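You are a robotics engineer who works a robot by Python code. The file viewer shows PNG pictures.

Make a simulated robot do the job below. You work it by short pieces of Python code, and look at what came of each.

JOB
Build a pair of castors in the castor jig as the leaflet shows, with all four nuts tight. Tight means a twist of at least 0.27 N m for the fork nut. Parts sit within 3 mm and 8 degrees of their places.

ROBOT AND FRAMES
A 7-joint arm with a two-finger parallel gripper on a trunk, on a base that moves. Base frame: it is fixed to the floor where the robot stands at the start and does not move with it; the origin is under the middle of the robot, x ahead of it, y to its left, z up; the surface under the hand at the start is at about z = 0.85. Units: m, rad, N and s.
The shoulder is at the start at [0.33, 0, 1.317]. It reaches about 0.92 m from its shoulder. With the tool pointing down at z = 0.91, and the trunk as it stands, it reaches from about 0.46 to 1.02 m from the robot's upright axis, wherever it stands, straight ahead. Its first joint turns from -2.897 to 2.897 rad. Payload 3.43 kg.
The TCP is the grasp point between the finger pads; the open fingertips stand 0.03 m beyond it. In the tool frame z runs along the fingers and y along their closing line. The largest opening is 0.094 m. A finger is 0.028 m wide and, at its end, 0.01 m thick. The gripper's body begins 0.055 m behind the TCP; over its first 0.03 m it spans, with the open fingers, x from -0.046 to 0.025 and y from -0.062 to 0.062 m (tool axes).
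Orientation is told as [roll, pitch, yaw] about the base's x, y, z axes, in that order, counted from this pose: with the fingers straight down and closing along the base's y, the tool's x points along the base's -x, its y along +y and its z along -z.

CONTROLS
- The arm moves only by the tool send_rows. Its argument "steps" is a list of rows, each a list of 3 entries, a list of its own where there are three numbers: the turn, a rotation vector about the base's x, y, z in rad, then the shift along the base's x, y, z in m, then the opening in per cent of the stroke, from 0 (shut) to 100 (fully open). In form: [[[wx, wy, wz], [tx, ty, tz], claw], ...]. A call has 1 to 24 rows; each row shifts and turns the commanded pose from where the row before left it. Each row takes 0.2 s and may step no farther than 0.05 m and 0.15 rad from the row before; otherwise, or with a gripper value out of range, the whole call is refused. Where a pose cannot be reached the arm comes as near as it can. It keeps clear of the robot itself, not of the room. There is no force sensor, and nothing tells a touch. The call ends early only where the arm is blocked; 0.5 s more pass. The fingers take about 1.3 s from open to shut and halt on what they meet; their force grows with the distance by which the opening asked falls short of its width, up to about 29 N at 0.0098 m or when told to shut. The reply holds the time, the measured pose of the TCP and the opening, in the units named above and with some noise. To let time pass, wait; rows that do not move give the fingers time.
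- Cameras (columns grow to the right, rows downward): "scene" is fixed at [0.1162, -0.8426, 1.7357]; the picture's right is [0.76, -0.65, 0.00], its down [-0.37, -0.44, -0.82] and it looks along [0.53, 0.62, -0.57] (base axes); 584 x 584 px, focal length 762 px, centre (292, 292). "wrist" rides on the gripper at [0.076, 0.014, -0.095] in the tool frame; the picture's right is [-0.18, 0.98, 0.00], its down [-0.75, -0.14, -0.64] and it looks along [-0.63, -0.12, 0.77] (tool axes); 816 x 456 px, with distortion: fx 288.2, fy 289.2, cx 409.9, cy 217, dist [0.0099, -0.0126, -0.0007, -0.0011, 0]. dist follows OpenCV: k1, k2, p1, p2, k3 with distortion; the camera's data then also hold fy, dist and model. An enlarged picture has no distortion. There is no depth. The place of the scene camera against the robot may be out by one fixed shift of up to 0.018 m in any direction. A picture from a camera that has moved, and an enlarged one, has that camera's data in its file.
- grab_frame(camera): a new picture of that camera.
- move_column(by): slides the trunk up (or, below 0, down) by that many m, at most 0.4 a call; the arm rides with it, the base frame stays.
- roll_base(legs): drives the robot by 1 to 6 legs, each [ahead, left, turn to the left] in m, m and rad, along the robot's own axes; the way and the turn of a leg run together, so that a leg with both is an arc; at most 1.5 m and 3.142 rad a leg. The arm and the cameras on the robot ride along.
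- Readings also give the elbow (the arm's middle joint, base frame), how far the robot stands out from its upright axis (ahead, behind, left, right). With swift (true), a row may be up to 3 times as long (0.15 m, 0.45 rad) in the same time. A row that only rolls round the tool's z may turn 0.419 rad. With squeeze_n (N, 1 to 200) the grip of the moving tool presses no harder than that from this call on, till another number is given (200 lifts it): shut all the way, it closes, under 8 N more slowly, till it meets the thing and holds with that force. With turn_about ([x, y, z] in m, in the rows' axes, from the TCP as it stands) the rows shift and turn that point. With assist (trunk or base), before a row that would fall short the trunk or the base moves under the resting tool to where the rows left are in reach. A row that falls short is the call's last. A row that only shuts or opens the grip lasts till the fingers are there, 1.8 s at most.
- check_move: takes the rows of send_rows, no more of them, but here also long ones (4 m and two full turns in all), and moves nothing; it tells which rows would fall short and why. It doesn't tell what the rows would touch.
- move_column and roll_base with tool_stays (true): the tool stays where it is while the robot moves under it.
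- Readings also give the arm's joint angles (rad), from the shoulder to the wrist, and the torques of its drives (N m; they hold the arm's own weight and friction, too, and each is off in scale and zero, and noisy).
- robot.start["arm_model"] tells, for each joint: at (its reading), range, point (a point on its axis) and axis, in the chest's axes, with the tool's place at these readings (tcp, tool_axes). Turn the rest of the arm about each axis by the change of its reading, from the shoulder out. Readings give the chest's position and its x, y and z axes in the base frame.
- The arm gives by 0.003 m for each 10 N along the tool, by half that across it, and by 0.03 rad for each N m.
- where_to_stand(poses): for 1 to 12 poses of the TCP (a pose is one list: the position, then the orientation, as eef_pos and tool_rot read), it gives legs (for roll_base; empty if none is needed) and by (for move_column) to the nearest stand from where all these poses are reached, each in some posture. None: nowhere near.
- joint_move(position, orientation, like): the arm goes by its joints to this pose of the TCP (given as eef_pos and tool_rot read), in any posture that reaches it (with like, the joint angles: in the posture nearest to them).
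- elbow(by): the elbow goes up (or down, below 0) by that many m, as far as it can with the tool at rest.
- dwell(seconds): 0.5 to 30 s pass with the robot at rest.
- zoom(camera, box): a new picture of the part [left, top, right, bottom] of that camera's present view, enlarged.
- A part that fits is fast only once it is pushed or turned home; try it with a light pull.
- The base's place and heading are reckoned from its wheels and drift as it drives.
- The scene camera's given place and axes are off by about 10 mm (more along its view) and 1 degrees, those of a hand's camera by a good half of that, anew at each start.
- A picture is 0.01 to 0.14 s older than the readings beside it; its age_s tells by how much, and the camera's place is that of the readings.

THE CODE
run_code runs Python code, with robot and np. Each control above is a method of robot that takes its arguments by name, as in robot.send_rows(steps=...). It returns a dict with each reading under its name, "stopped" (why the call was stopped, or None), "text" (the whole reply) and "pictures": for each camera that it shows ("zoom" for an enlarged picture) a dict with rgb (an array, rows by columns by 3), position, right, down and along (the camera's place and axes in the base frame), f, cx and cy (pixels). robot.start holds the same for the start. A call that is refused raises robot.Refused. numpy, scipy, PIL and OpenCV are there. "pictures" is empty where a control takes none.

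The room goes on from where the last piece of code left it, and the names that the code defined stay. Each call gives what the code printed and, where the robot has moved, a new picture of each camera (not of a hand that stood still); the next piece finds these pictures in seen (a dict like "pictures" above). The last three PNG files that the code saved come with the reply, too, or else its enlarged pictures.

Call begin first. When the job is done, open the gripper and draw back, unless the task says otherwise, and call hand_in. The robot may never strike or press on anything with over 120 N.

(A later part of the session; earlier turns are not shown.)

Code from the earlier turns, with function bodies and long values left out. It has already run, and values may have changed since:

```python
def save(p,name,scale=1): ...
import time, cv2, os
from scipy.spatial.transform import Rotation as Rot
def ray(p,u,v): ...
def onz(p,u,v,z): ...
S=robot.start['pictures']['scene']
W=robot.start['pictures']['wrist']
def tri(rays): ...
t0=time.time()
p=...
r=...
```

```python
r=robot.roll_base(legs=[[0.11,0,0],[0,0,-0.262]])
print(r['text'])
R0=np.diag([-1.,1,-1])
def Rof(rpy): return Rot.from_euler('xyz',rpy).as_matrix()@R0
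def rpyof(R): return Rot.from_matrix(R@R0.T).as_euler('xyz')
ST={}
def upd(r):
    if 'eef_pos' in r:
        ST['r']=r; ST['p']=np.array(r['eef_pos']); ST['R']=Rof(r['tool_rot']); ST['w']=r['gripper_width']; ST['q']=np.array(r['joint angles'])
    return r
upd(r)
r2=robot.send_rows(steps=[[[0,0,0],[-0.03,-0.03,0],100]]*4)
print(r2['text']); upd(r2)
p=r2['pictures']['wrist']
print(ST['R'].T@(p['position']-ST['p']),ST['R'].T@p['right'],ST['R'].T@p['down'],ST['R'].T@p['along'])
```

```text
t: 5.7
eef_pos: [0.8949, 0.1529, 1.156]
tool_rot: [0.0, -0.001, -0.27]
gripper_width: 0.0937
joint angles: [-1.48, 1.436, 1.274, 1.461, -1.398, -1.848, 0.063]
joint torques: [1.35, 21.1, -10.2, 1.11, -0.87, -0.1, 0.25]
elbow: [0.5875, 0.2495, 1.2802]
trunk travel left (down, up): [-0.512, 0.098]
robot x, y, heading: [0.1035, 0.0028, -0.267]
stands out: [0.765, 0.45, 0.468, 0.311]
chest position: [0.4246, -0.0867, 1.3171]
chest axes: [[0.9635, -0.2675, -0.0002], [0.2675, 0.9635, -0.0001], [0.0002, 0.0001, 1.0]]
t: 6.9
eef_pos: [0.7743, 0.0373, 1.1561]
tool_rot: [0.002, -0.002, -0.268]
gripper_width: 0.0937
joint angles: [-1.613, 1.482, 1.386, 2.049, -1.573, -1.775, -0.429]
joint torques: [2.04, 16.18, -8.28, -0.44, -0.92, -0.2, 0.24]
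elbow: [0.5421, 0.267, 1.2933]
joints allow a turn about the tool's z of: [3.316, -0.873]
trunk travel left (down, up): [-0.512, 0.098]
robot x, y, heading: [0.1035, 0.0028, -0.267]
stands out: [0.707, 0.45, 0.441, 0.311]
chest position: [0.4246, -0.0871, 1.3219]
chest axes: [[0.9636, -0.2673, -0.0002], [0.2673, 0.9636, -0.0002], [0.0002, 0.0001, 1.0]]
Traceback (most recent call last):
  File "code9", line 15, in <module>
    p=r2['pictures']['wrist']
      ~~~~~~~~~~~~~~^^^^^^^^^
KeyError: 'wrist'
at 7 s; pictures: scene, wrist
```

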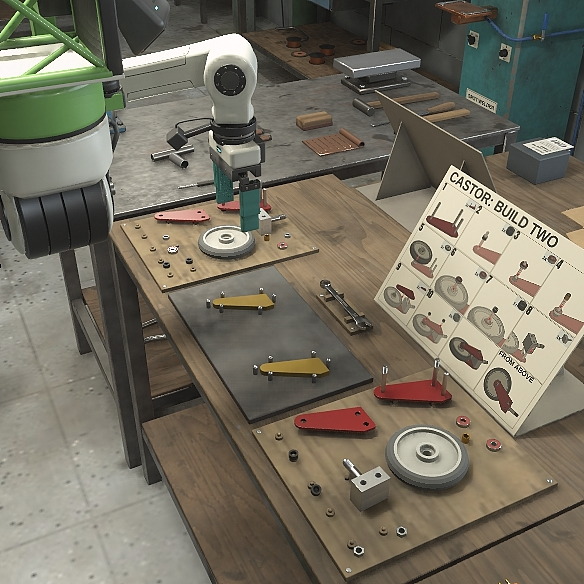

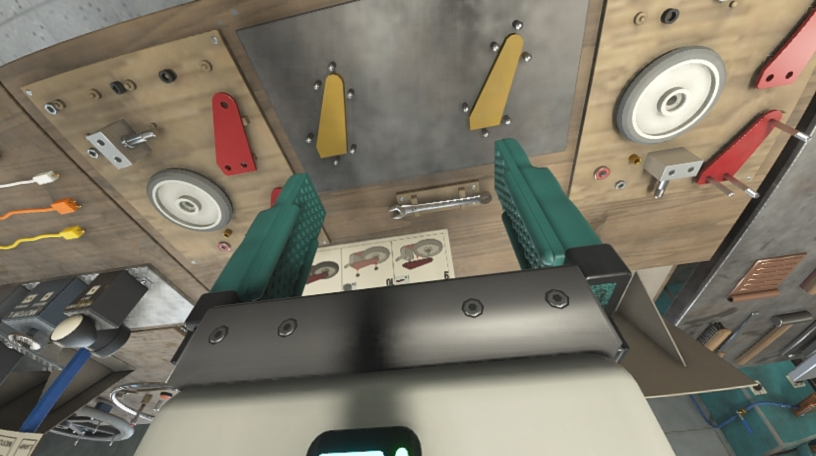

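```python
def show(r): print(r['t'],r['eef_pos'],r['tool_rot'],r['gripper_width'],r['joint angles'],r['chest position'],r.get('stopped'))
for i in range(3): show(upd(robot.dwell(seconds=0.5)))
show(upd(robot.send_rows(steps=[[[0,0,0],[0,0,0],100]]*2)))
show(upd(robot.send_rows(steps=[[[0,0,0],[0,0,0],100]]*2)))
show(upd(robot.send_rows(steps=[[[0,0,0],[0,-0.04,0],100]]*2)))
show(upd(robot.dwell(seconds=1)))
show(upd(robot.send_rows(steps=[[[0,0,0],[0,0.04,0],100]]*2)))
show(upd(robot.dwell(seconds=1)))
show(upd(robot.send_rows(steps=[[[0,0,0],[0,0.001,0],100]]*1)))
show(upd(robot.send_rows(steps=[[[0,0,0],[0,0.001,0],100]]*1)))
show(upd(robot.send_rows(steps=[[[0,0,0],[0,-0.001,0],100]]*1)))
show(upd(robot.send_rows(steps=[[[0,0,0],[0,-0.001,0],100]]*1)))
show(upd(robot.send_rows(steps=[[[0,0,0],[0,-0.001,0],100]]*1)))
p=robot.grab_frame(camera='wrist')['pictures']['wrist']
print(ST['R'].T@(p['position']-ST['p']),ST['R'].T@p['right'],ST['R'].T@p['down'],ST['R'].T@p['along'])
```

```text
7.4 [0.7746, 0.0371, 1.1561] [0.0, -0.001, -0.27] 0.0937 [-1.613, 1.48, 1.386, 2.047, -1.576, -1.777, -0.426] [0.4245, -0.0872, 1.3219] None
7.9 [0.7746, 0.0371, 1.1561] [0.0, -0.001, -0.27] 0.0937 [-1.613, 1.48, 1.386, 2.046, -1.576, -1.777, -0.426] [0.4245, -0.0872, 1.3219] None
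8.4 [0.7746, 0.0371, 1.1561] [0.0, -0.001, -0.27] 0.0937 [-1.613, 1.48, 1.386, 2.046, -1.576, -1.777, -0.426] [0.4245, -0.0872, 1.3219] None
8.8 [0.7746, 0.0371, 1.1561] [0.0, -0.001, -0.27] 0.0937 [-1.613, 1.48, 1.386, 2.046, -1.576, -1.777, -0.426] [0.4245, -0.0872, 1.3219] None
9.3 [0.7746, 0.0371, 1.1561] [0.0, -0.001, -0.27] 0.0937 [-1.613, 1.48, 1.386, 2.046, -1.576, -1.777, -0.426] [0.4245, -0.0872, 1.3219] None
10.2 [0.7753, -0.044, 1.1545] [0.002, 0.001, -0.268] 0.0937 [-1.398, 1.428, 1.339, 2.107, -1.562, -1.845, -0.691] [0.4254, -0.0874, 1.3165] None
11.2 [0.7754, -0.0441, 1.1545] [0.0, -0.001, -0.27] 0.0937 [-1.4, 1.426, 1.339, 2.105, -1.564, -1.843, -0.688] [0.4256, -0.0877, 1.3165] None
12.0 [0.7757, 0.0341, 1.1559] [-0.001, -0.001, -0.272] 0.0937 [-1.597, 1.478, 1.368, 2.04, -1.581, -1.792, -0.433] [0.4241, -0.0872, 1.3135] None
13.0 [0.7772, 0.0334, 1.157] [0.0, -0.001, -0.27] 0.0937 [-1.597, 1.48, 1.367, 2.04, -1.581, -1.792, -0.435] [0.4241, -0.0869, 1.3135] None
13.6 [0.7767, 0.0356, 1.1559] [0.0, 0.001, -0.27] 0.0937 [-1.606, 1.487, 1.396, 2.044, -1.576, -1.765, -0.431] [0.4258, -0.0873, 1.3228] None
14.0 [0.7769, 0.0359, 1.1553] [0.0, -0.001, -0.27] 0.0937 [-1.609, 1.487, 1.395, 2.044, -1.578, -1.766, -0.429] [0.4249, -0.0873, 1.3211] None
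14.7 [0.7762, 0.0338, 1.157] [0.0, -0.001, -0.27] 0.0937 [-1.606, 1.489, 1.393, 2.047, -1.578, -1.766, -0.435] [0.4249, -0.0874, 1.3211] None
15.2 [0.7751, 0.0333, 1.1563] [0.0, -0.001, -0.27] 0.0937 [-1.602, 1.487, 1.395, 2.049, -1.578, -1.766, -0.44] [0.425, -0.0874, 1.3211] None
15.7 [0.7749, 0.0324, 1.1568] [0.0, -0.001, -0.27] 0.0937 [-1.602, 1.487, 1.393, 2.051, -1.58, -1.768, -0.442] [0.4249, -0.0874, 1.3211] None
[ 0.0762  0.0145 -0.0979] [-0.1862  0.9826  0.0009] [-0.7542 -0.1424 -0.641 ] [-0.6297 -0.1199  0.7675]
at 16 s; pictures: scene, wrist
```

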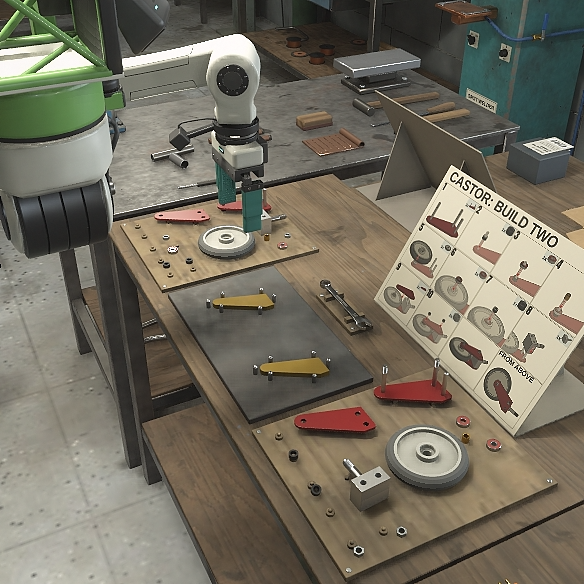

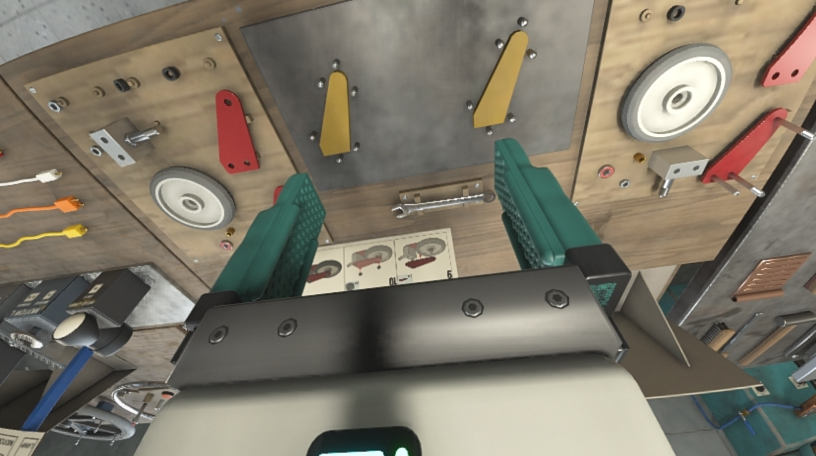

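```python
import pickle
C={'p':np.array([0.7755,0.0328,1.156]),'R':Rof([0,-0.001,-0.27]),'g':100.}
LOG=[]
def rows_to(p,R,g,vs,vr,p0=None,R0_=None):
    p0=C['p'] if p0 is None else p0; Ra=C['R'] if R0_ is None else R0_
    dp=np.array(p,float)-p0; rv=Rot.from_matrix(R@Ra.T).as_rotvec()
    n=max(1,int(np.ceil(max(np.linalg.norm(dp)/vs,np.linalg.norm(rv)/vr)-1e-9)))
    return [[[float(a) for a in rv/n],[float(a) for a in dp/n],float(g)] for _ in range(n)]
class Stop(Exception): pass
def send(rows,**kw):
    r=None
    for i in range(0,len(rows),24):
        ch=rows[i:i+24]
        r=upd(robot.send_rows(steps=ch,**kw))
        for w,t,g in ch:
            C['p']=C['p']+np.array(t); C['R']=Rot.from_rotvec(w).as_matrix()@C['R']; C['g']=g
        LOG.append((r['t'],C['p'].copy(),C['R'].copy(),ST['p'].copy(),ST['R'].copy()))
        if r['stopped']:
            print('STOPPED',r['stopped']); print(r['text']); raise Stop(r['stopped'])
    return r
def go(p=None,R=None,g=None,vs=0.03,vr=0.12,**kw):
    p=C['p'] if p is None else p; R=C['R'] if R is None else R; g=C['g'] if g is None else g
    return send(rows_to(p,R,g,vs,vr),**kw)
def Ry(yaw,roll=0,pitch=0): return Rot.from_euler('z',yaw).as_matrix()@Rot.from_euler('xy',[roll,pitch]).as_matrix()@R0
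def settle(s=0.6): return upd(robot.dwell(seconds=s))
def st():
    r=ST['r']; print('t',r['t'],'cmd',C['p'],rpyof(C['R']),'| read-cmd mm',((ST['p']-C['p'])*1e3).round(1),Rot.from_matrix(ST['R']@C['R'].T).as_rotvec().round(3),'w',ST['w'],'q',r['joint angles'],'lim',r.get("joints allow a turn about the tool's z of"))
SN=[]
def snap(wait=0.8):
    if wait: settle(wait)
    p=robot.grab_frame(camera='wrist')['pictures']['wrist']
    d=dict(pic=p,cp=C['p'].copy(),cR=C['R'].copy(),rp=ST['p'].copy(),rR=ST['R'].copy(),q=ST['q'].copy(),w=ST['w'])
    SN.append(d); return d
Y0=-0.27
snap(); st()
for p,R in [([0.74,-0.05,1.08],Ry(Y0)),([0.72,-0.15,1.04],Ry(Y0)),([0.70,-0.28,1.04],Ry(Y0)),([0.80,-0.28,1.04],Ry(Y0)),([0.83,-0.12,1.02],Ry(Y0)),([0.78,-0.08,0.99],Ry(Y0))]:
    go(p,R); snap(); st()
```

```text
t 16.5 cmd [0.7755 0.0328 1.156 ] [ 0.    -0.001 -0.27 ] | read-cmd mm [-0.6 -0.4  0.8] [0. 0. 0.] w 0.0937 q [-1.602, 1.489, 1.393, 2.051, -1.58, -1.768, -0.442] lim None
t 18.6 cmd [ 0.74 -0.05  1.08] [ 0.    0.   -0.27] | read-cmd mm [-0.5 -1.5 -0.9] [-0.    -0.001 -0.   ] w 0.0937 q [-1.478, 1.436, 1.595, 2.229, -1.45, -1.634, -0.749] lim None
t 20.6 cmd [ 0.72 -0.15  1.04] [ 0.    0.   -0.27] | read-cmd mm [-0.4  1.1 -0.6] [-0.    -0.001 -0.   ] w 0.0937 q [-1.192, 1.342, 1.672, 2.258, -1.332, -1.639, -1.07] lim None
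t 22.8 cmd [ 0.7  -0.28  1.04] [ 0.    0.   -0.27] | read-cmd mm [-0.6  0.2  2.2] [-0.    -0.001 -0.   ] w 0.0937 q [-0.752, 1.278, 1.602, 2.154, -1.309, -1.703, -1.389] lim None
t 24.9 cmd [ 0.8  -0.28  1.04] [ 0.    0.   -0.27] | read-cmd mm [2.  1.7 1.4] [-0.    -0.001 -0.   ] w 0.0937 q [-0.759, 1.316, 1.557, 1.859, -1.33, -1.655, -1.089] lim None
t 27.2 cmd [ 0.83 -0.12  1.02] [ 0.    0.   -0.27] | read-cmd mm [ 0.4  0.9 -0.2] [-0.    -0.001 -0.   ] w 0.0937 q [-1.176, 1.332, 1.642, 1.901, -1.321, -1.581, -0.731] lim None
t 29.1 cmd [ 0.78 -0.08  0.99] [ 0.    0.   -0.27] | read-cmd mm [-2.8 -1.6  1.3] [-0.    -0.001  0.   ] w 0.0937 q [-1.354, 1.304, 1.745, 2.054, -1.255, -1.545, -0.726] lim None
at 29 s; pictures: scene, wrist
```

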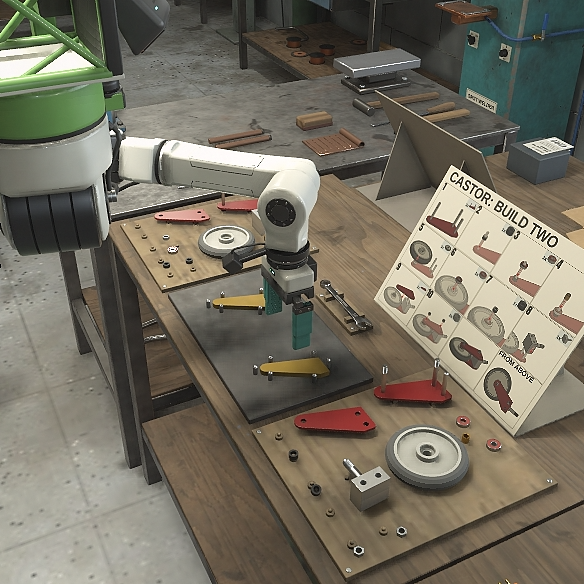

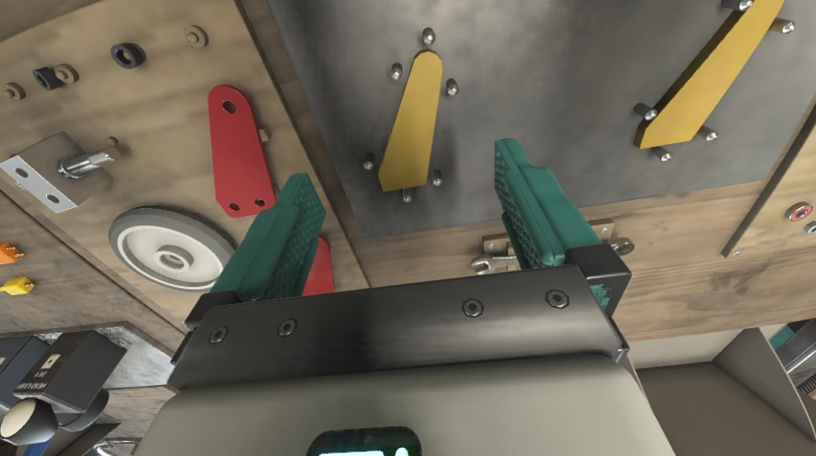

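```python
for p,R in [([0.76,-0.15,1.04],Ry(Y0+0.6)),([0.76,-0.15,1.03],Ry(Y0+1.2)),([0.74,-0.2,1.05],Ry(Y0+1.8)),([0.74,-0.2,1.04],Ry(Y0+0.9,0.3,0)),([0.76,-0.18,1.04],Ry(Y0,0,0.35)),([0.74,-0.2,1.04],Ry(Y0,-0.3,0)),([0.76,-0.2,1.04],Ry(Y0,0.3,0.2)),([0.76,-0.2,1.04],Ry(Y0-0.6)),([0.76,-0.15,1.03],Ry(Y0-1.2)),([0.72,-0.2,1.05],Ry(Y0-0.4,0,-0.25)),([0.70,-0.33,1.0],Ry(Y0)),([0.78,-0.22,1.01],Ry(Y0))]:
    c=robot.check_move(steps=rows_to(p,R,100,0.05,0.15))
    print(c['text'][:300].replace('\n',' | '))
    go(p,R); snap(); st()
pickle.dump(SN,open('sn.pkl','wb'))
```

```text
every row is in reach
t 31.2 cmd [ 0.76 -0.15  1.04] [0.   0.   0.33] | read-cmd mm [-1.5 -1.1  1.6] [ 0.    -0.001 -0.004] w 0.0937 q [-1.171, 1.25, 1.583, 2.142, -1.29, -1.731, -1.548] lim None
every row is in reach
t 33.5 cmd [ 0.76 -0.15  1.03] [0.   0.   0.93] | read-cmd mm [-2.1 -1.2  1.3] [-0.     0.001  0.002] w 0.0937 q [-1.178, 1.225, 1.595, 2.133, -1.265, -1.731, -2.136] lim None
every row is in reach
t 35.9 cmd [ 0.74 -0.2   1.05] [0.   0.   1.53] | read-cmd mm [-2.3 -0.5  0. ] [-0.001  0.001  0.003] w 0.0937 q [-1.019, 1.204, 1.536, 2.166, -1.283, -1.799, -2.908] lim None
every row is in reach
t 38.7 cmd [ 0.74 -0.2   1.04] [0.3  0.   0.63] | read-cmd mm [ 0.4 -2.4  0.3] [-0.001 -0.001  0.002] w 0.0937 q [-0.831, 1.475, 1.747, 1.974, -1.553, -1.71, -2.065] lim None
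every row is in reach
t 41.7 cmd [ 0.76 -0.18  1.04] [-0.    0.35 -0.27] | read-cmd mm [-0.5 -1.3  1.6] [0.002 0.001 0.001] w 0.0937 q [-0.956, 1.401, 1.709, 1.862, -1.651, -1.702, -0.934] lim None
every row is in reach
t 43.9 cmd [ 0.74 -0.2   1.04] [-0.3   0.   -0.27] | read-cmd mm [-1.7 -1.  -0.4] [ 0.002 -0.001  0.   ] w 0.0937 q [-1.203, 1.274, 1.658, 2.143, -1.449, -1.415, -0.937] lim None
every row is in reach
t 46.3 cmd [ 0.76 -0.2   1.04] [ 0.3   0.2  -0.27] | read-cmd mm [-0.1 -1.3  1.4] [0.001 0.003 0.002] w 0.0937 q [-0.756, 1.548, 1.794, 1.923, -1.536, -1.724, -1.15] lim None
every row is in reach
t 48.7 cmd [ 0.76 -0.2   1.04] [ 0.    0.   -0.87] | read-cmd mm [-2.1 -1.2  0.9] [ 0.004 -0.003  0.001] w 0.0937 q [-0.99, 1.445, 1.7, 2.096, -1.393, -1.525, -0.522] lim None
every row is in reach
t 50.9 cmd [ 0.76 -0.15  1.03] [ 0.    0.   -1.47] | read-cmd mm [-0.8 -2.  -1.1] [-0.003 -0.001  0.004] w 0.0937 q [-1.145, 1.436, 1.735, 2.129, -1.368, -1.504, 0.192] lim None
every row is in reach
t 53.4 cmd [ 0.72 -0.2   1.05] [-0.   -0.25 -0.67] | read-cmd mm [-1.6 -1.1 -0.2] [-0.004  0.002 -0.001] w 0.0937 q [-1.138, 1.299, 1.613, 2.388, -1.168, -1.567, -0.82] lim None
every row is in reach
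t 55.8 cmd [ 0.7  -0.33  1.  ] [ 0.    0.   -0.27] | read-cmd mm [-0.9  0.5 -0.2] [ 0.006 -0.002  0.001] w 0.0937 q [-0.613, 1.183, 1.614, 2.03, -1.201, -1.707, -1.401] lim None
every row is in reach
t 58.0 cmd [ 0.78 -0.22  1.01] [ 0.    0.   -0.27] | read-cmd mm [-2.4  1.5  0.3] [ 0.006 -0.002  0.001] w 0.0937 q [-0.951, 1.265, 1.63, 2.0, -1.265, -1.648, -1.047] lim None
at 58 s; pictures: scene, wrist
```

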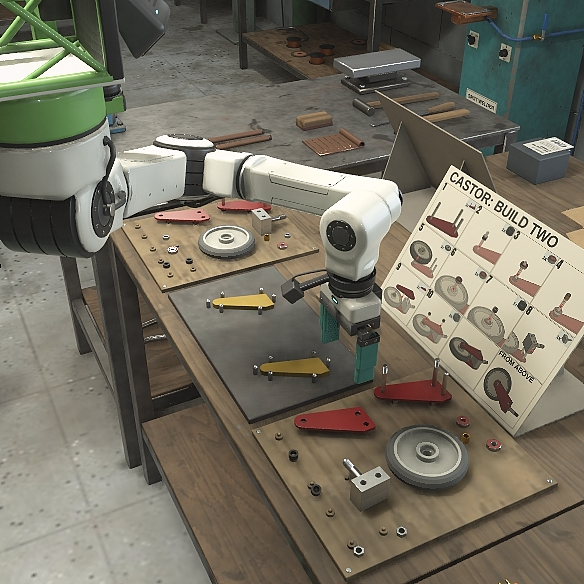

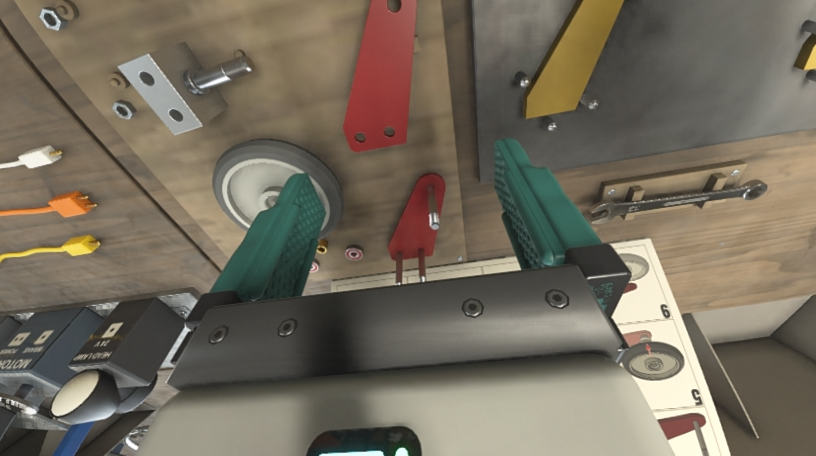

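```python
from scipy.optimize import least_squares
from scipy.sparse import lil_matrix
KW=np.array([[288.2,0,409.9],[0,289.2,217.0],[0,0,1]]); DW=np.array([0.0099,-0.0126,-0.0007,-0.0011,0])
# nominal hand-eye as delivered
d=SN[0]; p=d['pic']
HE={'t':d['rR'].T@(p['position']-d['rp']),'R':d['rR'].T@np.stack([p['right'],p['down'],p['along']],1)}
ts=[];Rs=[]
for d in SN:
    p=d['pic']; ts.append(d['rR'].T@(p['position']-d['rp'])); Rs.append(d['rR'].T@np.stack([p['right'],p['down'],p['along']],1))
HE0={'t':np.mean(ts,0),'R':Rot.from_matrix(np.array(Rs)).mean().as_matrix()}
print(HE0,np.std(ts,0))
HE=dict(HE0)
def projW(Xc):
    x=Xc[...,0]/Xc[...,2]; y=Xc[...,1]/Xc[...,2]; r2=x*x+y*y
    k=1+DW[0]*r2+DW[1]*r2*r2
    xd=x*k+2*DW[2]*x*y+DW[3]*(r2+2*x*x); yd=y*k+DW[2]*(r2+2*y*y)+2*DW[3]*x*y
    return np.stack([KW[0,0]*xd+KW[0,2],KW[1,1]*yd+KW[1,2]],-1)
def campose(d):
    return d['cp']+d['cR']@HE['t'], d['cR']@HE['R']
GM=np.full((456,816),255,np.uint8)
cv2.fillPoly(GM,[np.array([(295,165),(315,168),(333,212),(312,285),(512,262),(490,215),(488,135),(520,132),(560,168),(606,238),(636,262),(636,365),(685,456),(120,456),(160,385),(178,320),(205,285),(255,210)])],0)
def ortho(img,o,Rc,z,x0,x1,y0,y1,res,mask=None):
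    xs=np.arange(x1,x0,-res); ys=np.arange(y1,y0,-res)
    X=np.stack(list(np.meshgrid(xs,ys,indexing='ij'))+[np.full((len(xs),len(ys)),z)],-1)
    Xc=(X-o)@Rc; ok=(Xc[...,2]>0.02)&((Xc[...,0]**2+Xc[...,1]**2)<2.9*Xc[...,2]**2)
    uv=projW(Xc).astype(np.float32); uv[~ok]=-100
    im=cv2.remap(img,uv[...,0],uv[...,1],cv2.INTER_CUBIC)
    m=cv2.remap(GM if mask is None else mask,uv[...,0],uv[...,1],cv2.INTER_NEAREST)
    return im,m,uv,X
sift=cv2.SIFT_create(nfeatures=2500,contrastThreshold=0.006)
def feats(d):
    o,Rc=campose(d)
    im,m,uv,X=ortho(d['pic']['rgb'],o,Rc,0.86,0.5,1.1,-0.55,0.35,0.0008)
    m=cv2.erode(m,np.ones((13,13),np.uint8)); m[np.linalg.norm(X-o,axis=-1)>0.47]=0
    g=cv2.cvtColor(im,cv2.COLOR_RGB2GRAY)
    kp,de=sift.detectAndCompute(g,m)
    P=np.array([k.pt for k in kp],np.float32)-0.25
    u=np.stack([cv2.remap(uv[...,i].copy(),P[:,:1].copy(),P[:,1:].copy(),cv2.INTER_LINEAR)[:,0] for i in range(2)],1)
    d['f']=(P,u,de,np.array([k.size for k in kp])); return im
for i,d in enumerate(SN):
    im=feats(d); print(len(d['f'][0]),end=' ')
    if i==2: save(im,'z1.png')
```

```text
{'t': array([ 0.0763,  0.0145, -0.0965]), 'R': array([[-0.1848, -0.7538, -0.6306],
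       [ 0.9828, -0.1414, -0.119 ],
       [ 0.0005, -0.6417,  0.7669]])} [0.0006 0.0008 0.001 ]
371 845 1204 1155 1405 1288 1075 1136 1276 1384 1041 1281 1399 939 1517 1428 1480 969 1375
at 58 s; pictures: z1.png
```

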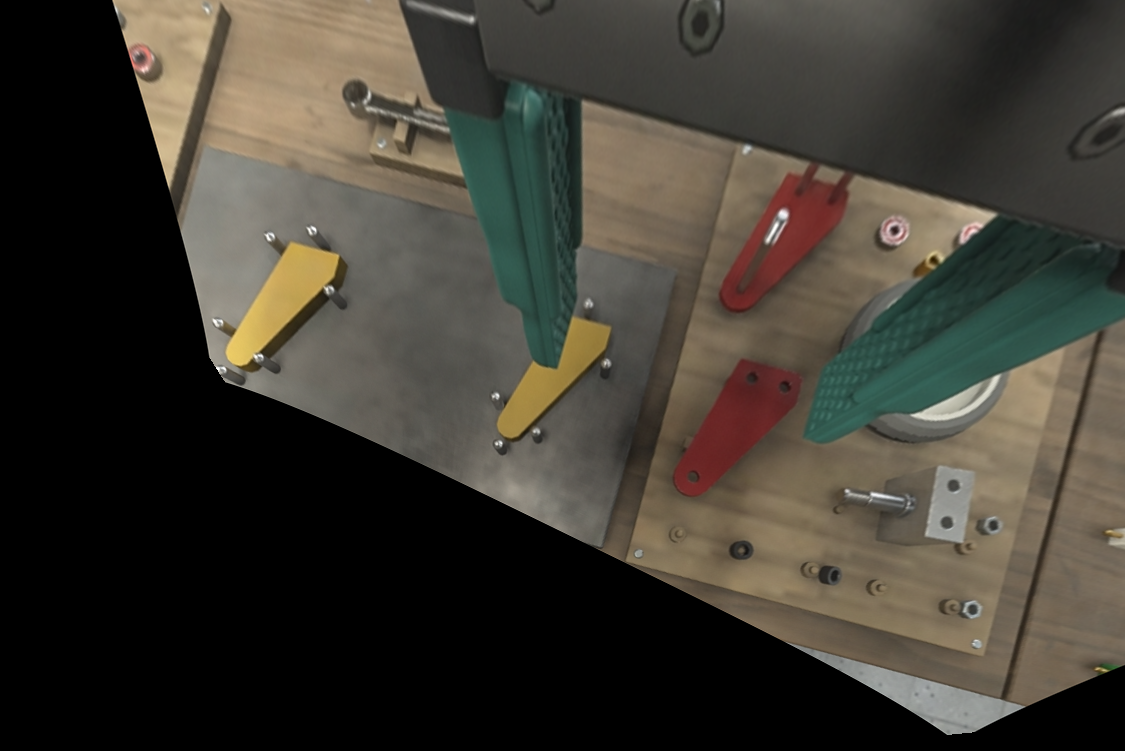

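```python
for d in SN:
    p=d['pic']; Rc=np.stack([p['right'],p['down'],p['along']],1)
    Rt=Rc@HE0['R'].T
    pt=p['position']-Rt@HE0['t']
    print(((pt-d['cp'])*1e3).round(2),((d['rp']-d['cp'])*1e3).round(2),(Rot.from_matrix(Rt@d['cR'].T).as_rotvec()*1e3).round(1),(Rot.from_matrix(d['rR']@d['cR'].T).as_rotvec()*1e3).round(1))
def build_tracks(snaps,gate=25):
    par={}
    def find(a):
        while par.setdefault(a,a)!=a:
            par[a]=par[par[a]]; a=par[a]
        return a
    for i in range(len(snaps)):
        for j in range(i+1,len(snaps)):
            Pi,_,Di,si=snaps[i]['f']; Pj,_,Dj,sj=snaps[j]['f']
            dd=np.sqrt(np.maximum((Di**2).sum(1)[:,None]+(Dj**2).sum(1)[None]-2*Di@Dj.T,0))
            dist=np.linalg.norm(Pi[:,None]-Pj[None],axis=-1)
            dd[dist>gate]=1e4
            a=np.argsort(dd,1)[:,:2]; b=dd.argmin(0)
            for k in range(len(Pi)):
                m=a[k,0]
                if b[m]==k and dd[k,m]<200 and dd[k,m]<0.7*dd[k,a[k,1]] and abs(np.log(si[k]/sj[m]))<0.3 and si[k]<14:
                    par[find((i,k))]=find((j,m))
    T={}
    for a in list(par): T.setdefault(find(a),[]).append(a)
    out=[]
    for t in T.values():
        ims=[a[0] for a in t]
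        if len(set(ims))==len(ims) and len(t)>=3: out.append(t)
    return out
TR=build_tracks(SN); print(len(TR),sum(map(len,TR)))
```

```text
[-0.74 -0.58  2.06] [-0.6 -0.4  0.8] [ 0.2  1.1 -1.7] [0. 0. 0.]
[-0.13 -0.66 -0.61] [-0.5 -1.5 -0.9] [-0.3 -0.2  0.5] [-0.3 -1.  -0. ]
[0.73 0.09 0.97] [-0.4  1.1 -0.6] [-0.6 -1.1  0.1] [-0.3 -1.  -0. ]
[-0.54 -0.31  1.2 ] [-0.6  0.2  2.2] [ 1.4  0.3 -1.3] [-0.3 -1.  -0. ]
[ 2.23  1.25 -0.17] [2.  1.7 1.4] [-1.4 -0.3 -0.9] [-0.3 -1.  -0. ]
[ 0.14  0.49 -1.16] [ 0.4  0.9 -0.2] [-0.2  0.3  1.1] [-0.3 -1.  -0. ]
[-2.25 -1.51  0.96] [-2.8 -1.6  1.3] [-0.1  0.1  0.9] [-0.3 -1.   0. ]
[-0.79 -0.7   2.24] [-1.5 -1.1  1.6] [ 1.1 -2.1 -2.2] [ 0.3 -0.9 -4. ]
[-2.34 -0.71 -0.08] [-2.1 -1.2  1.3] [-0.7  1.9  0.2] [-0.2  1.4  2. ]
[-1.16 -1.26 -0.75] [-2.3 -0.5  0. ] [-2.   3.3  0.9] [-1.  1.  3.]
[-0.87 -1.73  1.48] [ 0.4 -2.4  0.3] [-0.9 -1.2  1.7] [-0.8 -0.6  2. ]
[-0.88 -0.16  2.6 ] [-0.5 -1.3  1.6] [1.9 0.5 0.5] [2.3 1.4 1.3]
[-1.08 -0.45 -0.43] [-1.7 -1.  -0.4] [ 0.7 -2.3  0.4] [ 1.7 -1.5  0. ]
[-0.59 -1.29 -0.43] [-0.1 -1.3  1.4] [2.1 1.4 1.7] [0.8 2.9 2. ]
[-2.38 -0.91  0.42] [-2.1 -1.2  0.9] [ 3.4 -2.2  3.5] [ 4.  -3.2  1. ]
[-1.86 -1.32 -0.33] [-0.8 -2.  -1.1] [-1.5 -2.8  3.4] [-2.9 -1.3  4. ]
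[-0.96 -0.81  1.84] [-1.6 -1.1 -0.2] [-3.8 -0.5 -1.7] [-3.7  1.6 -1. ]
[-2.12 -0.65 -0.01] [-0.9  0.5 -0.2] [ 3.9 -2.4  3.4] [ 5.8 -1.6  1. ]
[-2.31  2.37  0.29] [-2.4  1.5  0.3] [ 3.1 -2.1  1.7] [ 5.8 -1.6  1. ]
660 2638
at 58 s; pictures: none, as the robot has not moved
```

```python
def rayW(o,Rc,uv):
    n=cv2.undistortPoints(np.array(uv,float).reshape(-1,1,2),KW,DW)[0,0]
    d=Rc@np.array([n[0],n[1],1]); return o,d/np.linalg.norm(d)
def run_ba(snaps,TR,sp=0.001,sr=0.003,prior='c'):
    N=len(snaps)
    obs=[(i,ti,*snaps[i]['f'][1][k]) for ti,t in enumerate(TR) for i,k in t]
    obs=np.array(obs); ci=obs[:,0].astype(int); pi=obs[:,1].astype(int); uv=obs[:,2:]
    X=np.array([tri([rayW(*campose(snaps[i]),snaps[i]['f'][1][k]) for i,k in t])[0] for t in TR])
    cp=np.array([d['cp'] for d in snaps]); cR=np.array([d['cR'] for d in snaps])
    M=len(TR)
    he=np.zeros(6); dp=np.zeros((N,6))
    def res(he,dp,X):
        Rh=Rot.from_rotvec(he[3:]).as_matrix()@HE['R']; th=HE['t']+he[:3]
        Rt=Rot.from_rotvec(dp[:,3:]).as_matrix()@cR; pt=cp+dp[:,:3]
        o=pt+Rt@th; Rc=Rt@Rh
        return projW(np.einsum('nji,nj->ni',Rc[ci],X[pi]-o[ci]))-uv
    import scipy.sparse as sps, scipy.sparse.linalg as spl
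    n=len(ci); act=np.ones(n,bool)
    for it in range(25):
        r=res(he,dp,X); e=np.linalg.norm(r,axis=1)
        c=max(0.5,5*0.7**it)
        w=1/np.sqrt(1+(e/c)**2)/0.3
        rows=[];cols=[];vals=[]; eps=1e-6
        for k in range(6):
            h=he.copy();h[k]+=eps; J=(res(h,dp,X)-r)/eps*w[:,None]
            rows.append(np.arange(2*n));cols.append(np.full(2*n,k));vals.append(J.ravel())
            h=dp.copy();h[:,k]+=eps; J=(res(he,h,X)-r)/eps*w[:,None]
            rows.append(np.arange(2*n));cols.append(np.repeat(6+6*ci+k,2));vals.append(J.ravel())
        for k in range(3):
            h=X.copy();h[:,k]+=eps; J=(res(he,dp,h)-r)/eps*w[:,None]
            rows.append(np.arange(2*n));cols.append(np.repeat(6+6*N+3*pi+k,2));vals.append(J.ravel())
        J=sps.csr_matrix((np.concatenate(vals),(np.concatenate(rows),np.concatenate(cols))),shape=(2*n,6+6*N+3*M))
        pw=np.concatenate([[1/0.01**2]*3,[1/0.02**2]*3,np.tile([1/sp**2]*3+[1/sr**2]*3,N),np.full(3*M,1.)])
        x0=np.concatenate([he,dp.ravel(),np.zeros(3*M)])
        H=(J.T@J+sps.diags(pw)).tocsc(); g=J.T@(r*w[:,None]).ravel()+pw*x0
        dx=-spl.spsolve(H,g)
        he=he+dx[:6]; dp=dp+dx[6:6+6*N].reshape(N,6); X=X+dx[6+6*N:].reshape(M,3)
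    r=res(he,dp,X); e=np.linalg.norm(r,axis=1)
    lu=spl.splu(H); cov=np.array([lu.solve(np.eye(H.shape[0],1,-k).ravel())[:6] for k in range(6)])
    return he,dp,X,e,ci,pi,np.sqrt(np.diag(cov))
he,dp,X,e,ci,pi,sd=run_ba(SN,TR)
print('he',he*1e3,sd*1e3,'med err',np.median(e),np.percentile(e,90))
for i,d in enumerate(SN):
    print(i,(ci==i).sum(),(dp[i]*1e3).round(2),'| read',((d['rp']-d['cp'])*1e3).round(1),(Rot.from_matrix(d['rR']@d['cR'].T).as_rotvec()*1e3).round(1))
print(np.histogram(X[:,2],bins=np.arange(0.83,0.90,0.002)))
```

```text
he [ 5.6941  4.5736 -6.7553 -6.1163 -4.9598 -3.3819] [0.5155 0.4932 1.5104 1.2556 1.3153 2.5135] med err 0.26831375965095666 3.6708757709085726
0 16 [ 0.58  0.16  0.24  0.59 -0.89 -2.69] | read [-0.6 -0.4  0.8] [0. 0. 0.]
1 92 [ 0.11 -0.7  -0.59  0.72  0.44  1.51] | read [-0.5 -1.5 -0.9] [-0.3 -1.  -0. ]
2 211 [ 1.25  1.29 -0.1  -0.73  0.58  0.53] | read [-0.4  1.1 -0.6] [-0.3 -1.  -0. ]
3 153 [ 0.44  0.38  0.86 -1.32  0.8  -1.06] | read [-0.6  0.2  2.2] [-0.3 -1.  -0. ]
4 173 [ 1.77  0.86  0.82 -0.47 -0.07 -0.84] | read [2.  1.7 1.4] [-0.3 -1.  -0. ]
5 106 [ 1.    0.86 -0.94 -0.4  -0.02 -0.71] | read [ 0.4  0.9 -0.2] [-0.3 -1.  -0. ]
6 95 [-0.99 -0.34  0.31 -1.33  0.58  0.18] | read [-2.8 -1.6  1.3] [-0.3 -1.   0. ]
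7 133 [ 0.31 -0.35  1.33 -0.36  0.17 -4.  ] | read [-1.5 -1.1  1.6] [ 0.3 -0.9 -4. ]
8 78 [-0.45 -0.71  0.65  0.23  0.82  1.02] | read [-2.1 -1.2  1.3] [-0.2  1.4  2. ]
9 92 [-0.41 -0.14 -0.99 -0.21 -0.29  0.49] | read [-2.3 -0.5  0. ] [-1.  1.  3.]
10 48 [ 0.89 -0.89 -0.23 -0.6  -1.26  1.88] | read [ 0.4 -2.4  0.3] [-0.8 -0.6  2. ]
11 217 [-0.57 -0.56  0.75  1.54  1.59  0.25] | read [-0.5 -1.3  1.6] [2.3 1.4 1.3]
12 232 [-0.31 -0.92 -0.33 -1.19 -1.42 -0.39] | read [-1.7 -1.  -0.4] [ 1.7 -1.5  0. ]
13 189 [ 0.13  0.07 -0.36  0.71  2.74  0.94] | read [-0.1 -1.3  1.4] [0.8 2.9 2. ]
14 178 [-0.65 -0.1   0.19  2.72 -1.9   1.19] | read [-2.1 -1.2  0.9] [ 4.  -3.2  1. ]
15 93 [-0.7  -0.6  -1.23 -0.11  0.41  3.06] | read [-0.8 -2.  -1.1] [-2.9 -1.3  4. ]
16 199 [-0.76  0.09  0.73 -5.9  -0.11 -2.06] | read [-1.6 -1.1 -0.2] [-3.7  1.6 -1. ]
17 106 [-0.8   0.08 -1.07  2.31 -2.53  0.19] | read [-0.9  0.5 -0.2] [ 5.8 -1.6  1. ]
18 227 [-0.83  1.51 -0.06  3.54 -1.    0.3 ] | read [-2.4  1.5  0.3] [ 5.8 -1.6  1. ]
(array([ 1,  0,  0,  1,  3,  3,  0,  3,  4, 15, 52, 76, 22, 31, 35, 76, 71, 31, 23, 30, 20, 21, 20, 20, 19, 13,  3, 13,  8,  9,  3,  4,  0,  0,  1]), array([0.83 , 0.832, 0.834, 0.836, 0.838, 0.84 , 0.842, 0.844, 0.846, 0.848, 0.85 , 0.852, 0.854, 0.856, 0.858, 0.86 , 0.862, 0.864, 0.866, 0.868, 0.87 ,
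       0.872, 0.874, 0.876, 0.878, 0.88 , 0.882, 0.884, 0.886, 0.888, 0.89 , 0.892, 0.894, 0.896, 0.898, 0.9  ]))
at 58 s; pictures: none, as the robot has not moved
```

```python
HE={'t':HE['t']+he[:3],'R':Rot.from_rotvec(he[3:]).as_matrix()@HE['R']}
MAPX=X.copy()
for i,d in enumerate(SN):
    d['vp']=d['cp']+dp[i,:3]; d['vR']=Rot.from_rotvec(dp[i,3:]).as_matrix()@d['cR']
print(HE)
def zw(box):
    return robot.zoom(camera='wrist',box=[int(round(b)) for b in box])['pictures']['zoom']
def tool2px(Xt,z=None):
    Xc=(np.array(Xt,float)-HE['t'])@HE['R']
    if z is None: return projW(Xc)
    return np.stack([z['f']*Xc[...,0]/Xc[...,2]+z['cx'],z.get('fy',z['f'])*Xc[...,1]/Xc[...,2]+z['cy']],-1)
go([0.76,-0.06,0.97],Ry(Y0))
FZ=[]
for g in (100,40,15):
    go(g=g); settle(1)
    z=zw([270,110,560,270]); FZ.append((ST['w'],z)); im=z['rgb'].copy()
    w=ST['w']
    for sy in (-1,1):
        pts=[[0.014,sy*w/2,0.0],[0.014,sy*w/2,0.03],[-0.014,sy*w/2,0.03],[-0.014,sy*w/2,0.0]]
        cv2.polylines(im,[(tool2px(pts,z)*16).astype(np.int32)],False,(255,0,0),1,cv2.LINE_AA,4)
    save(im,f'z{g}.png',1.4); print(w,{k:v for k,v in z.items() if k in('f','fy','cx','cy')},z['rgb'].shape)
```

```text
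{'t': array([ 0.082 ,  0.0191, -0.1033]), 'R': array([[-0.1815, -0.7511, -0.6348],
       [ 0.9834, -0.1428, -0.1121],
       [-0.0064, -0.6446,  0.7645]])}
0.0937 {'f': 812.1, 'cx': 392.9, 'cy': 301.8} (453, 816, 3)
0.0371 {'f': 812.1, 'cx': 392.9, 'cy': 301.8} (453, 816, 3)
0.0144 {'f': 812.1, 'cx': 392.9, 'cy': 301.8} (453, 816, 3)
at 65 s; pictures: scene, wrist, z100.png, z40.png, z15.png
```

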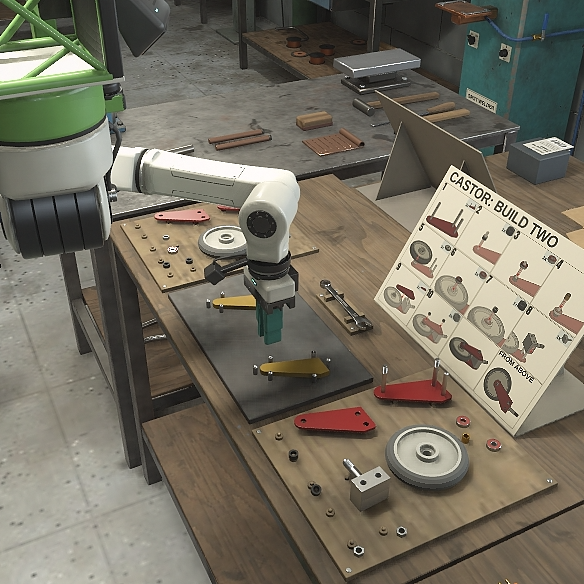

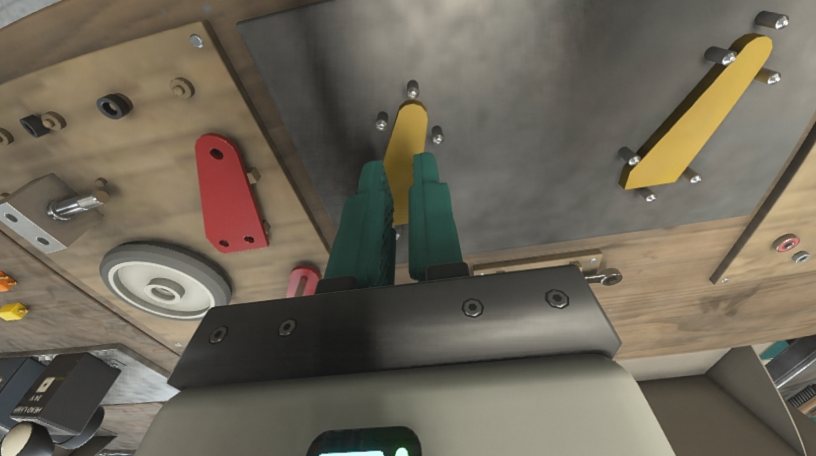

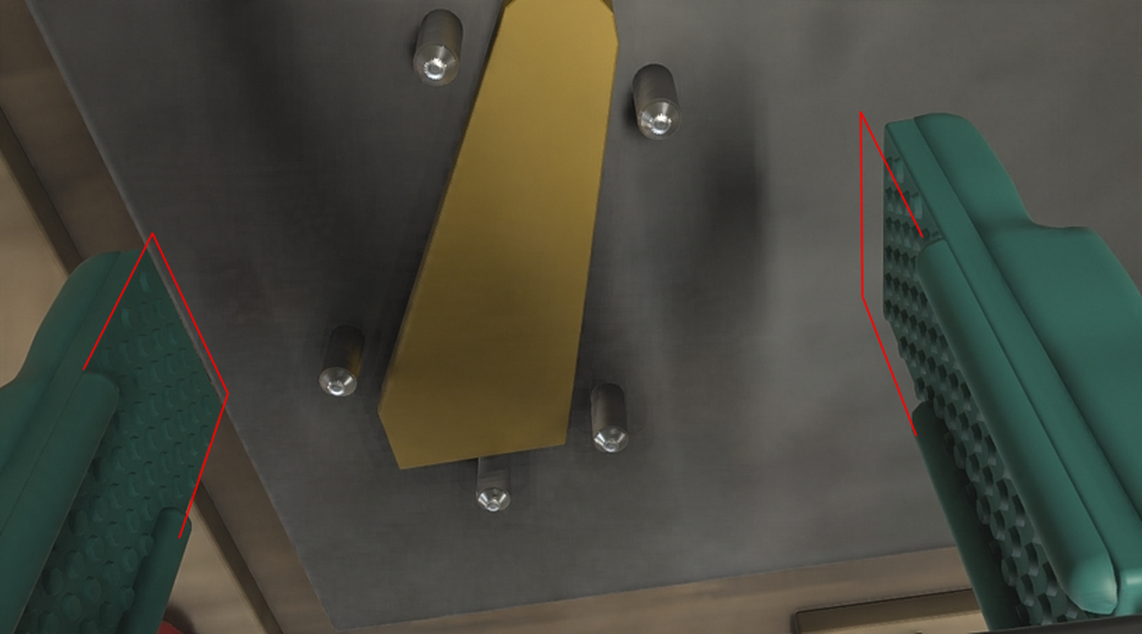

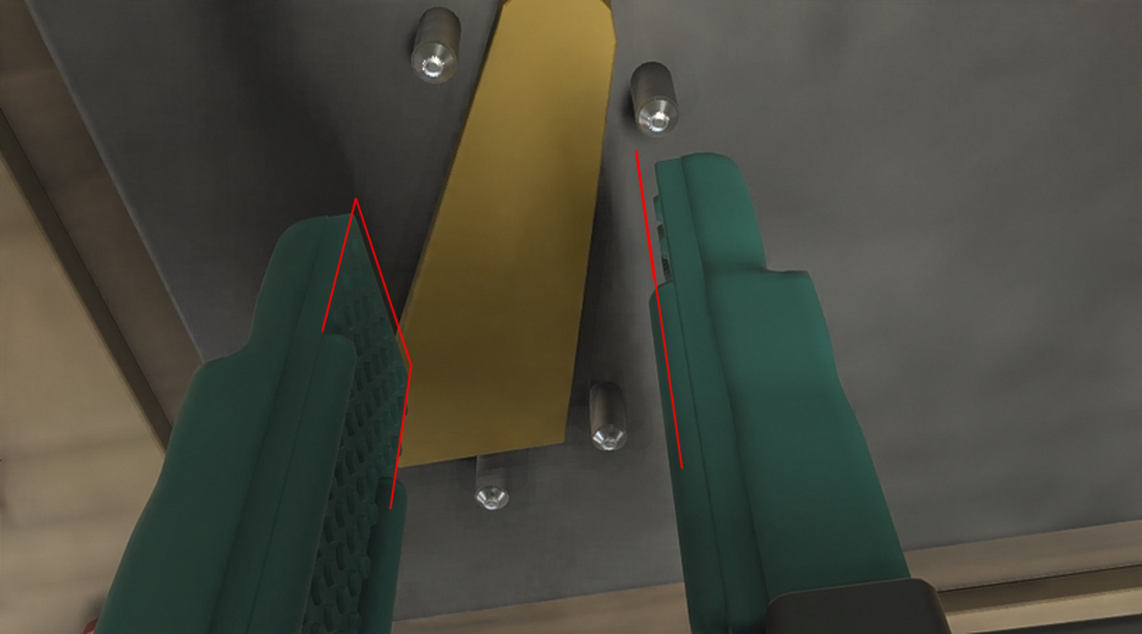

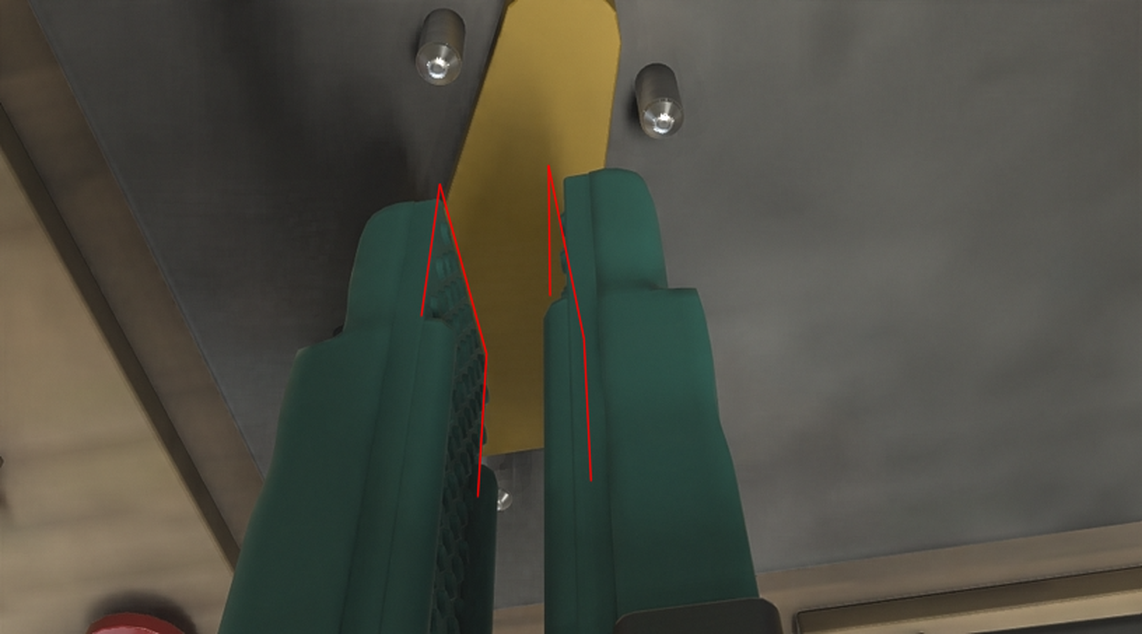

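```python
def zray_tool(z,u,v):
    d=HE['R']@np.array([(u-z['cx'])/z['f'],(v-z['cy'])/z.get('fy',z['f']),1]); return HE['t'].copy(),d/np.linalg.norm(d)
for sy,pts in ((1,[(885,123),(654.5,160),(566,177)]),(-1,[(141,251),(350,213),(433,200)])):
    rs=[]
    for (w,z),(u,v) in zip(FZ,pts):
        o,d=zray_tool(z,(u+.5)/1.4-.5,(v+.5)/1.4-.5); rs.append((o-np.array([0,sy*w/2,0]),d))
    X_,e_=tri(rs); print(sy,X_*1e3,np.array(e_)*1e3)
    o,d=zray_tool(FZ[0][1],*(np.array((884,315) if sy>0 else (222,397))/1.4)); print('far',(o+d*(X_[2]-o[2])/d[2]-[0,sy*0.0937/2,0])*1e3)
go([0.76,-0.06,0.935],g=100)
def worldpt_track(z,tmpl,c0):
    g=cv2.cvtColor(z['rgb'],cv2.COLOR_RGB2GRAY)
    r=cv2.matchTemplate(g,tmpl,cv2.TM_CCOEFF_NORMED); y,x=np.unravel_index(r.argmax(),r.shape)
    dx=0.5*(r[y,x-1]-r[y,x+1])/(r[y,x-1]-2*r[y,x]+r[y,x+1]); dy=0.5*(r[y-1,x]-r[y+1,x])/(r[y-1,x]-2*r[y,x]+r[y+1,x])
    return np.array([x+dx,y+dy])-c0
settle(1); box=[330,50,500,146]
z=zw(box); save(z,'z1.png'); print(z['f'])
```

```text
1 [13.8446  2.1746 26.4917] [0.0892 0.1689 0.0811]
far [-15.2699   2.2402  26.4917]
-1 [13.9208 -0.4464 26.0284] [0.1814 0.2668 0.1585]
far [-11.6973   0.9325  26.0284]
1367.1
at 68 s; pictures: scene, wrist, z1.png
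```

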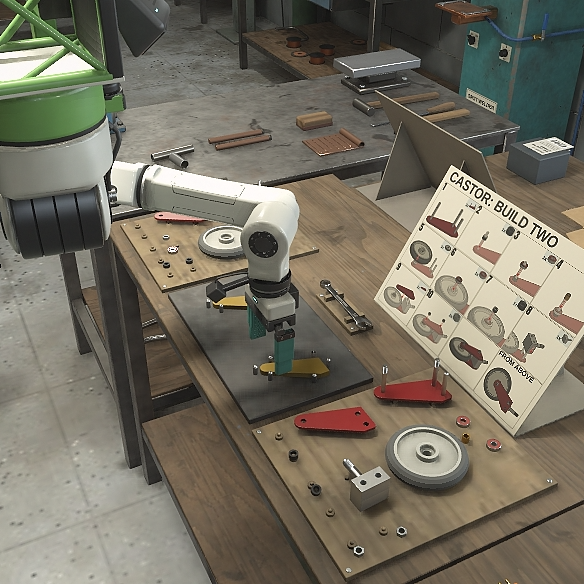

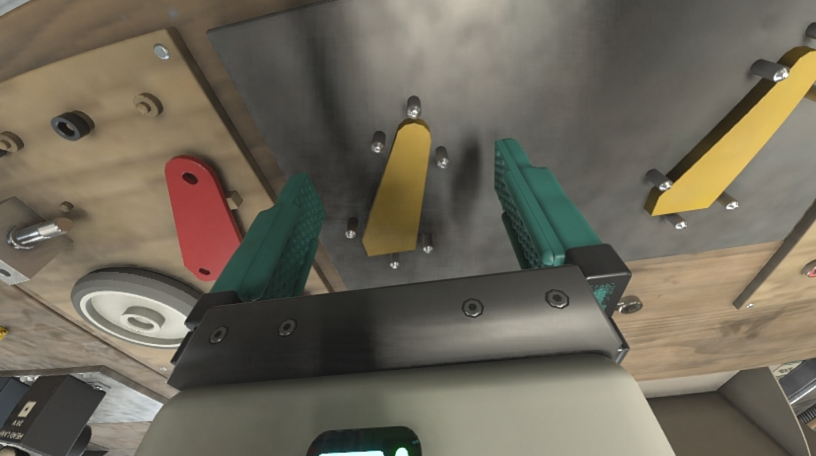

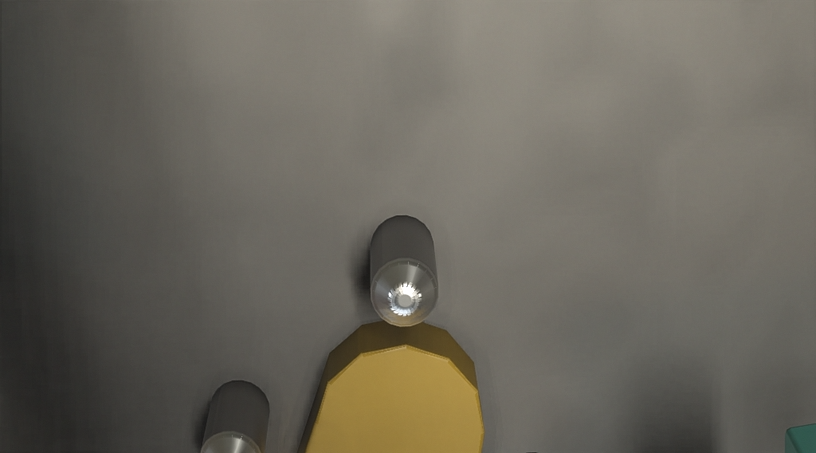

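```python
HE['t']=HE['t']+np.array([0,-0.0008,0]); FT=0.0265
box=[345,80,481,156]
z=zw(box); g=cv2.cvtColor(z['rgb'],cv2.COLOR_RGB2GRAY); save(z,'z1.png')
tm=g[90:340,300:510].copy(); c0=np.array([300,90.])
sc=0.172/z['f']*1e3
def meas(tag):
    z=zw(box); d=worldpt_track(z,tm,c0)*sc
    print(tag,'img shift mm',d.round(2),'read-cmd',((ST['p']-C['p'])*1e3).round(1),'chest z',ST['r']['chest position'][2],ST['r']['joint angles'])
ey=C['R'][:,1].copy(); ex=C['R'][:,0].copy()
meas('0')
settle(1); meas('dwell')
for i in range(3): go(); meas('zero'); settle(0.6); meas(' zero+dwell')
for i in range(5): go(C['p']+0.0003*ey); settle(0.6); meas('+y%d'%i)
for i in range(5): go(C['p']-0.0003*ey); settle(0.6); meas('-y%d'%i)
for i in range(4): go(C['p']+0.0003*ex); settle(0.6); meas('+x%d'%i)
for i in range(4): go(C['p']-0.0003*ex); settle(0.6); meas('-x%d'%i)
```

```text
0 img shift mm [0. 0.] read-cmd [-1.4 -1.3  2. ] chest z 1.3185 [-1.447, 1.244, 1.866, 2.049, -1.143, -1.478, -0.674]
dwell img shift mm [0.03 0.  ] read-cmd [-1.4 -1.3  1.9] chest z 1.3185 [-1.447, 1.244, 1.866, 2.049, -1.143, -1.478, -0.674]
zero img shift mm [0.03 0.  ] read-cmd [-1.4 -1.3  1.9] chest z 1.3185 [-1.447, 1.244, 1.866, 2.049, -1.143, -1.478, -0.674]
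 zero+dwell img shift mm [0.03 0.01] read-cmd [-1.4 -1.3  2. ] chest z 1.3185 [-1.447, 1.244, 1.866, 2.049, -1.143, -1.478, -0.674]
zero img shift mm [0.04 0.  ] read-cmd [-1.4 -1.3  2. ] chest z 1.3185 [-1.447, 1.244, 1.866, 2.049, -1.143, -1.478, -0.674]
 zero+dwell img shift mm [0.03 0.  ] read-cmd [-1.4 -1.3  2. ] chest z 1.3185 [-1.447, 1.244, 1.866, 2.049, -1.143, -1.478, -0.674]
zero img shift mm [ 0.03 -0.  ] read-cmd [-1.4 -1.3  2. ] chest z 1.3185 [-1.447, 1.244, 1.866, 2.049, -1.143, -1.478, -0.674]
 zero+dwell img shift mm [0.03 0.  ] read-cmd [-1.4 -1.3  1.9] chest z 1.3185 [-1.447, 1.244, 1.866, 2.049, -1.143, -1.478, -0.674]
+y0 img shift mm [-0.07 -0.  ] read-cmd [-1.3 -1.6  1.6] chest z 1.3185 [-1.447, 1.244, 1.866, 2.047, -1.143, -1.477, -0.672]
+y1 img shift mm [-0.18 -0.01] read-cmd [-1.5 -0.9  1.3] chest z 1.3185 [-1.447, 1.244, 1.866, 2.047, -1.143, -1.477, -0.672]
+y2 img shift mm [-1.39 -0.27] read-cmd [-0.5 -0.9  0.2] chest z 1.3185 [-1.449, 1.244, 1.866, 2.044, -1.143, -1.475, -0.668]
+y3 img shift mm [-1.35 -0.28] read-cmd [-0.7 -1.2  0.2] chest z 1.3185 [-1.449, 1.244, 1.866, 2.044, -1.143, -1.475, -0.668]
+y4 img shift mm [-1.77  0.77] read-cmd [-2.2 -0.2 -0.2] chest z 1.3185 [-1.45, 1.244, 1.868, 2.046, -1.143, -1.475, -0.667]
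-y0 img shift mm [-1.77  0.77] read-cmd [-2.1  0.  -0.2] chest z 1.3185 [-1.45, 1.244, 1.868, 2.046, -1.143, -1.475, -0.667]
-y1 img shift mm [-1.77  0.77] read-cmd [-2.   0.3 -0.2] chest z 1.3185 [-1.45, 1.244, 1.868, 2.046, -1.143, -1.475, -0.667]
-y2 img shift mm [-1.94  0.36] read-cmd [-1.4  0.4  0.6] chest z 1.3185 [-1.45, 1.244, 1.866, 2.046, -1.143, -1.475, -0.667]
-y3 img shift mm [-1.92  0.37] read-cmd [-1.3  0.7  0.6] chest z 1.3185 [-1.45, 1.244, 1.866, 2.046, -1.143, -1.475, -0.667]
-y4 img shift mm [-0.71 -0.79] read-cmd [-1.1  0.6  1.1] chest z 1.3185 [-1.447, 1.244, 1.864, 2.046, -1.145, -1.478, -0.67]
+x0 img shift mm [-1.15  0.24] read-cmd [-0.7 -0.1  0.7] chest z 1.3185 [-1.45, 1.244, 1.866, 2.047, -1.143, -1.477, -0.668]
+x1 img shift mm [-1.14  0.24] read-cmd [-0.4 -0.2  0.7] chest z 1.3185 [-1.45, 1.244, 1.866, 2.047, -1.143, -1.477, -0.668]
+x2 img shift mm [-0.7   1.21] read-cmd [-1.5  0.6  1. ] chest z 1.3185 [-1.452, 1.244, 1.866, 2.051, -1.143, -1.478, -0.67]
+x3 img shift mm [-0.69  1.21] read-cmd [-1.2  0.5  0.9] chest z 1.3185 [-1.452, 1.244, 1.866, 2.051, -1.143, -1.478, -0.67]
-x0 img shift mm [-0.69  1.21] read-cmd [-1.5  0.6  0.9] chest z 1.3185 [-1.452, 1.244, 1.866, 2.051, -1.143, -1.478, -0.67]
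-x1 img shift mm [-0.53  0.19] read-cmd [-1.2 -0.2 -0.3] chest z 1.3185 [-1.449, 1.244, 1.866, 2.047, -1.143, -1.478, -0.67]
-x2 img shift mm [-0.56  0.2 ] read-cmd [-1.5 -0.1 -0.3] chest z 1.3185 [-1.449, 1.244, 1.866, 2.047, -1.143, -1.478, -0.67]
-x3 img shift mm [-0.55  0.19] read-cmd [-1.8  0.  -0.3] chest z 1.3185 [-1.449, 1.244, 1.866, 2.047, -1.143, -1.478, -0.67]
at 89 s; pictures: scene, wrist, z1.png
```

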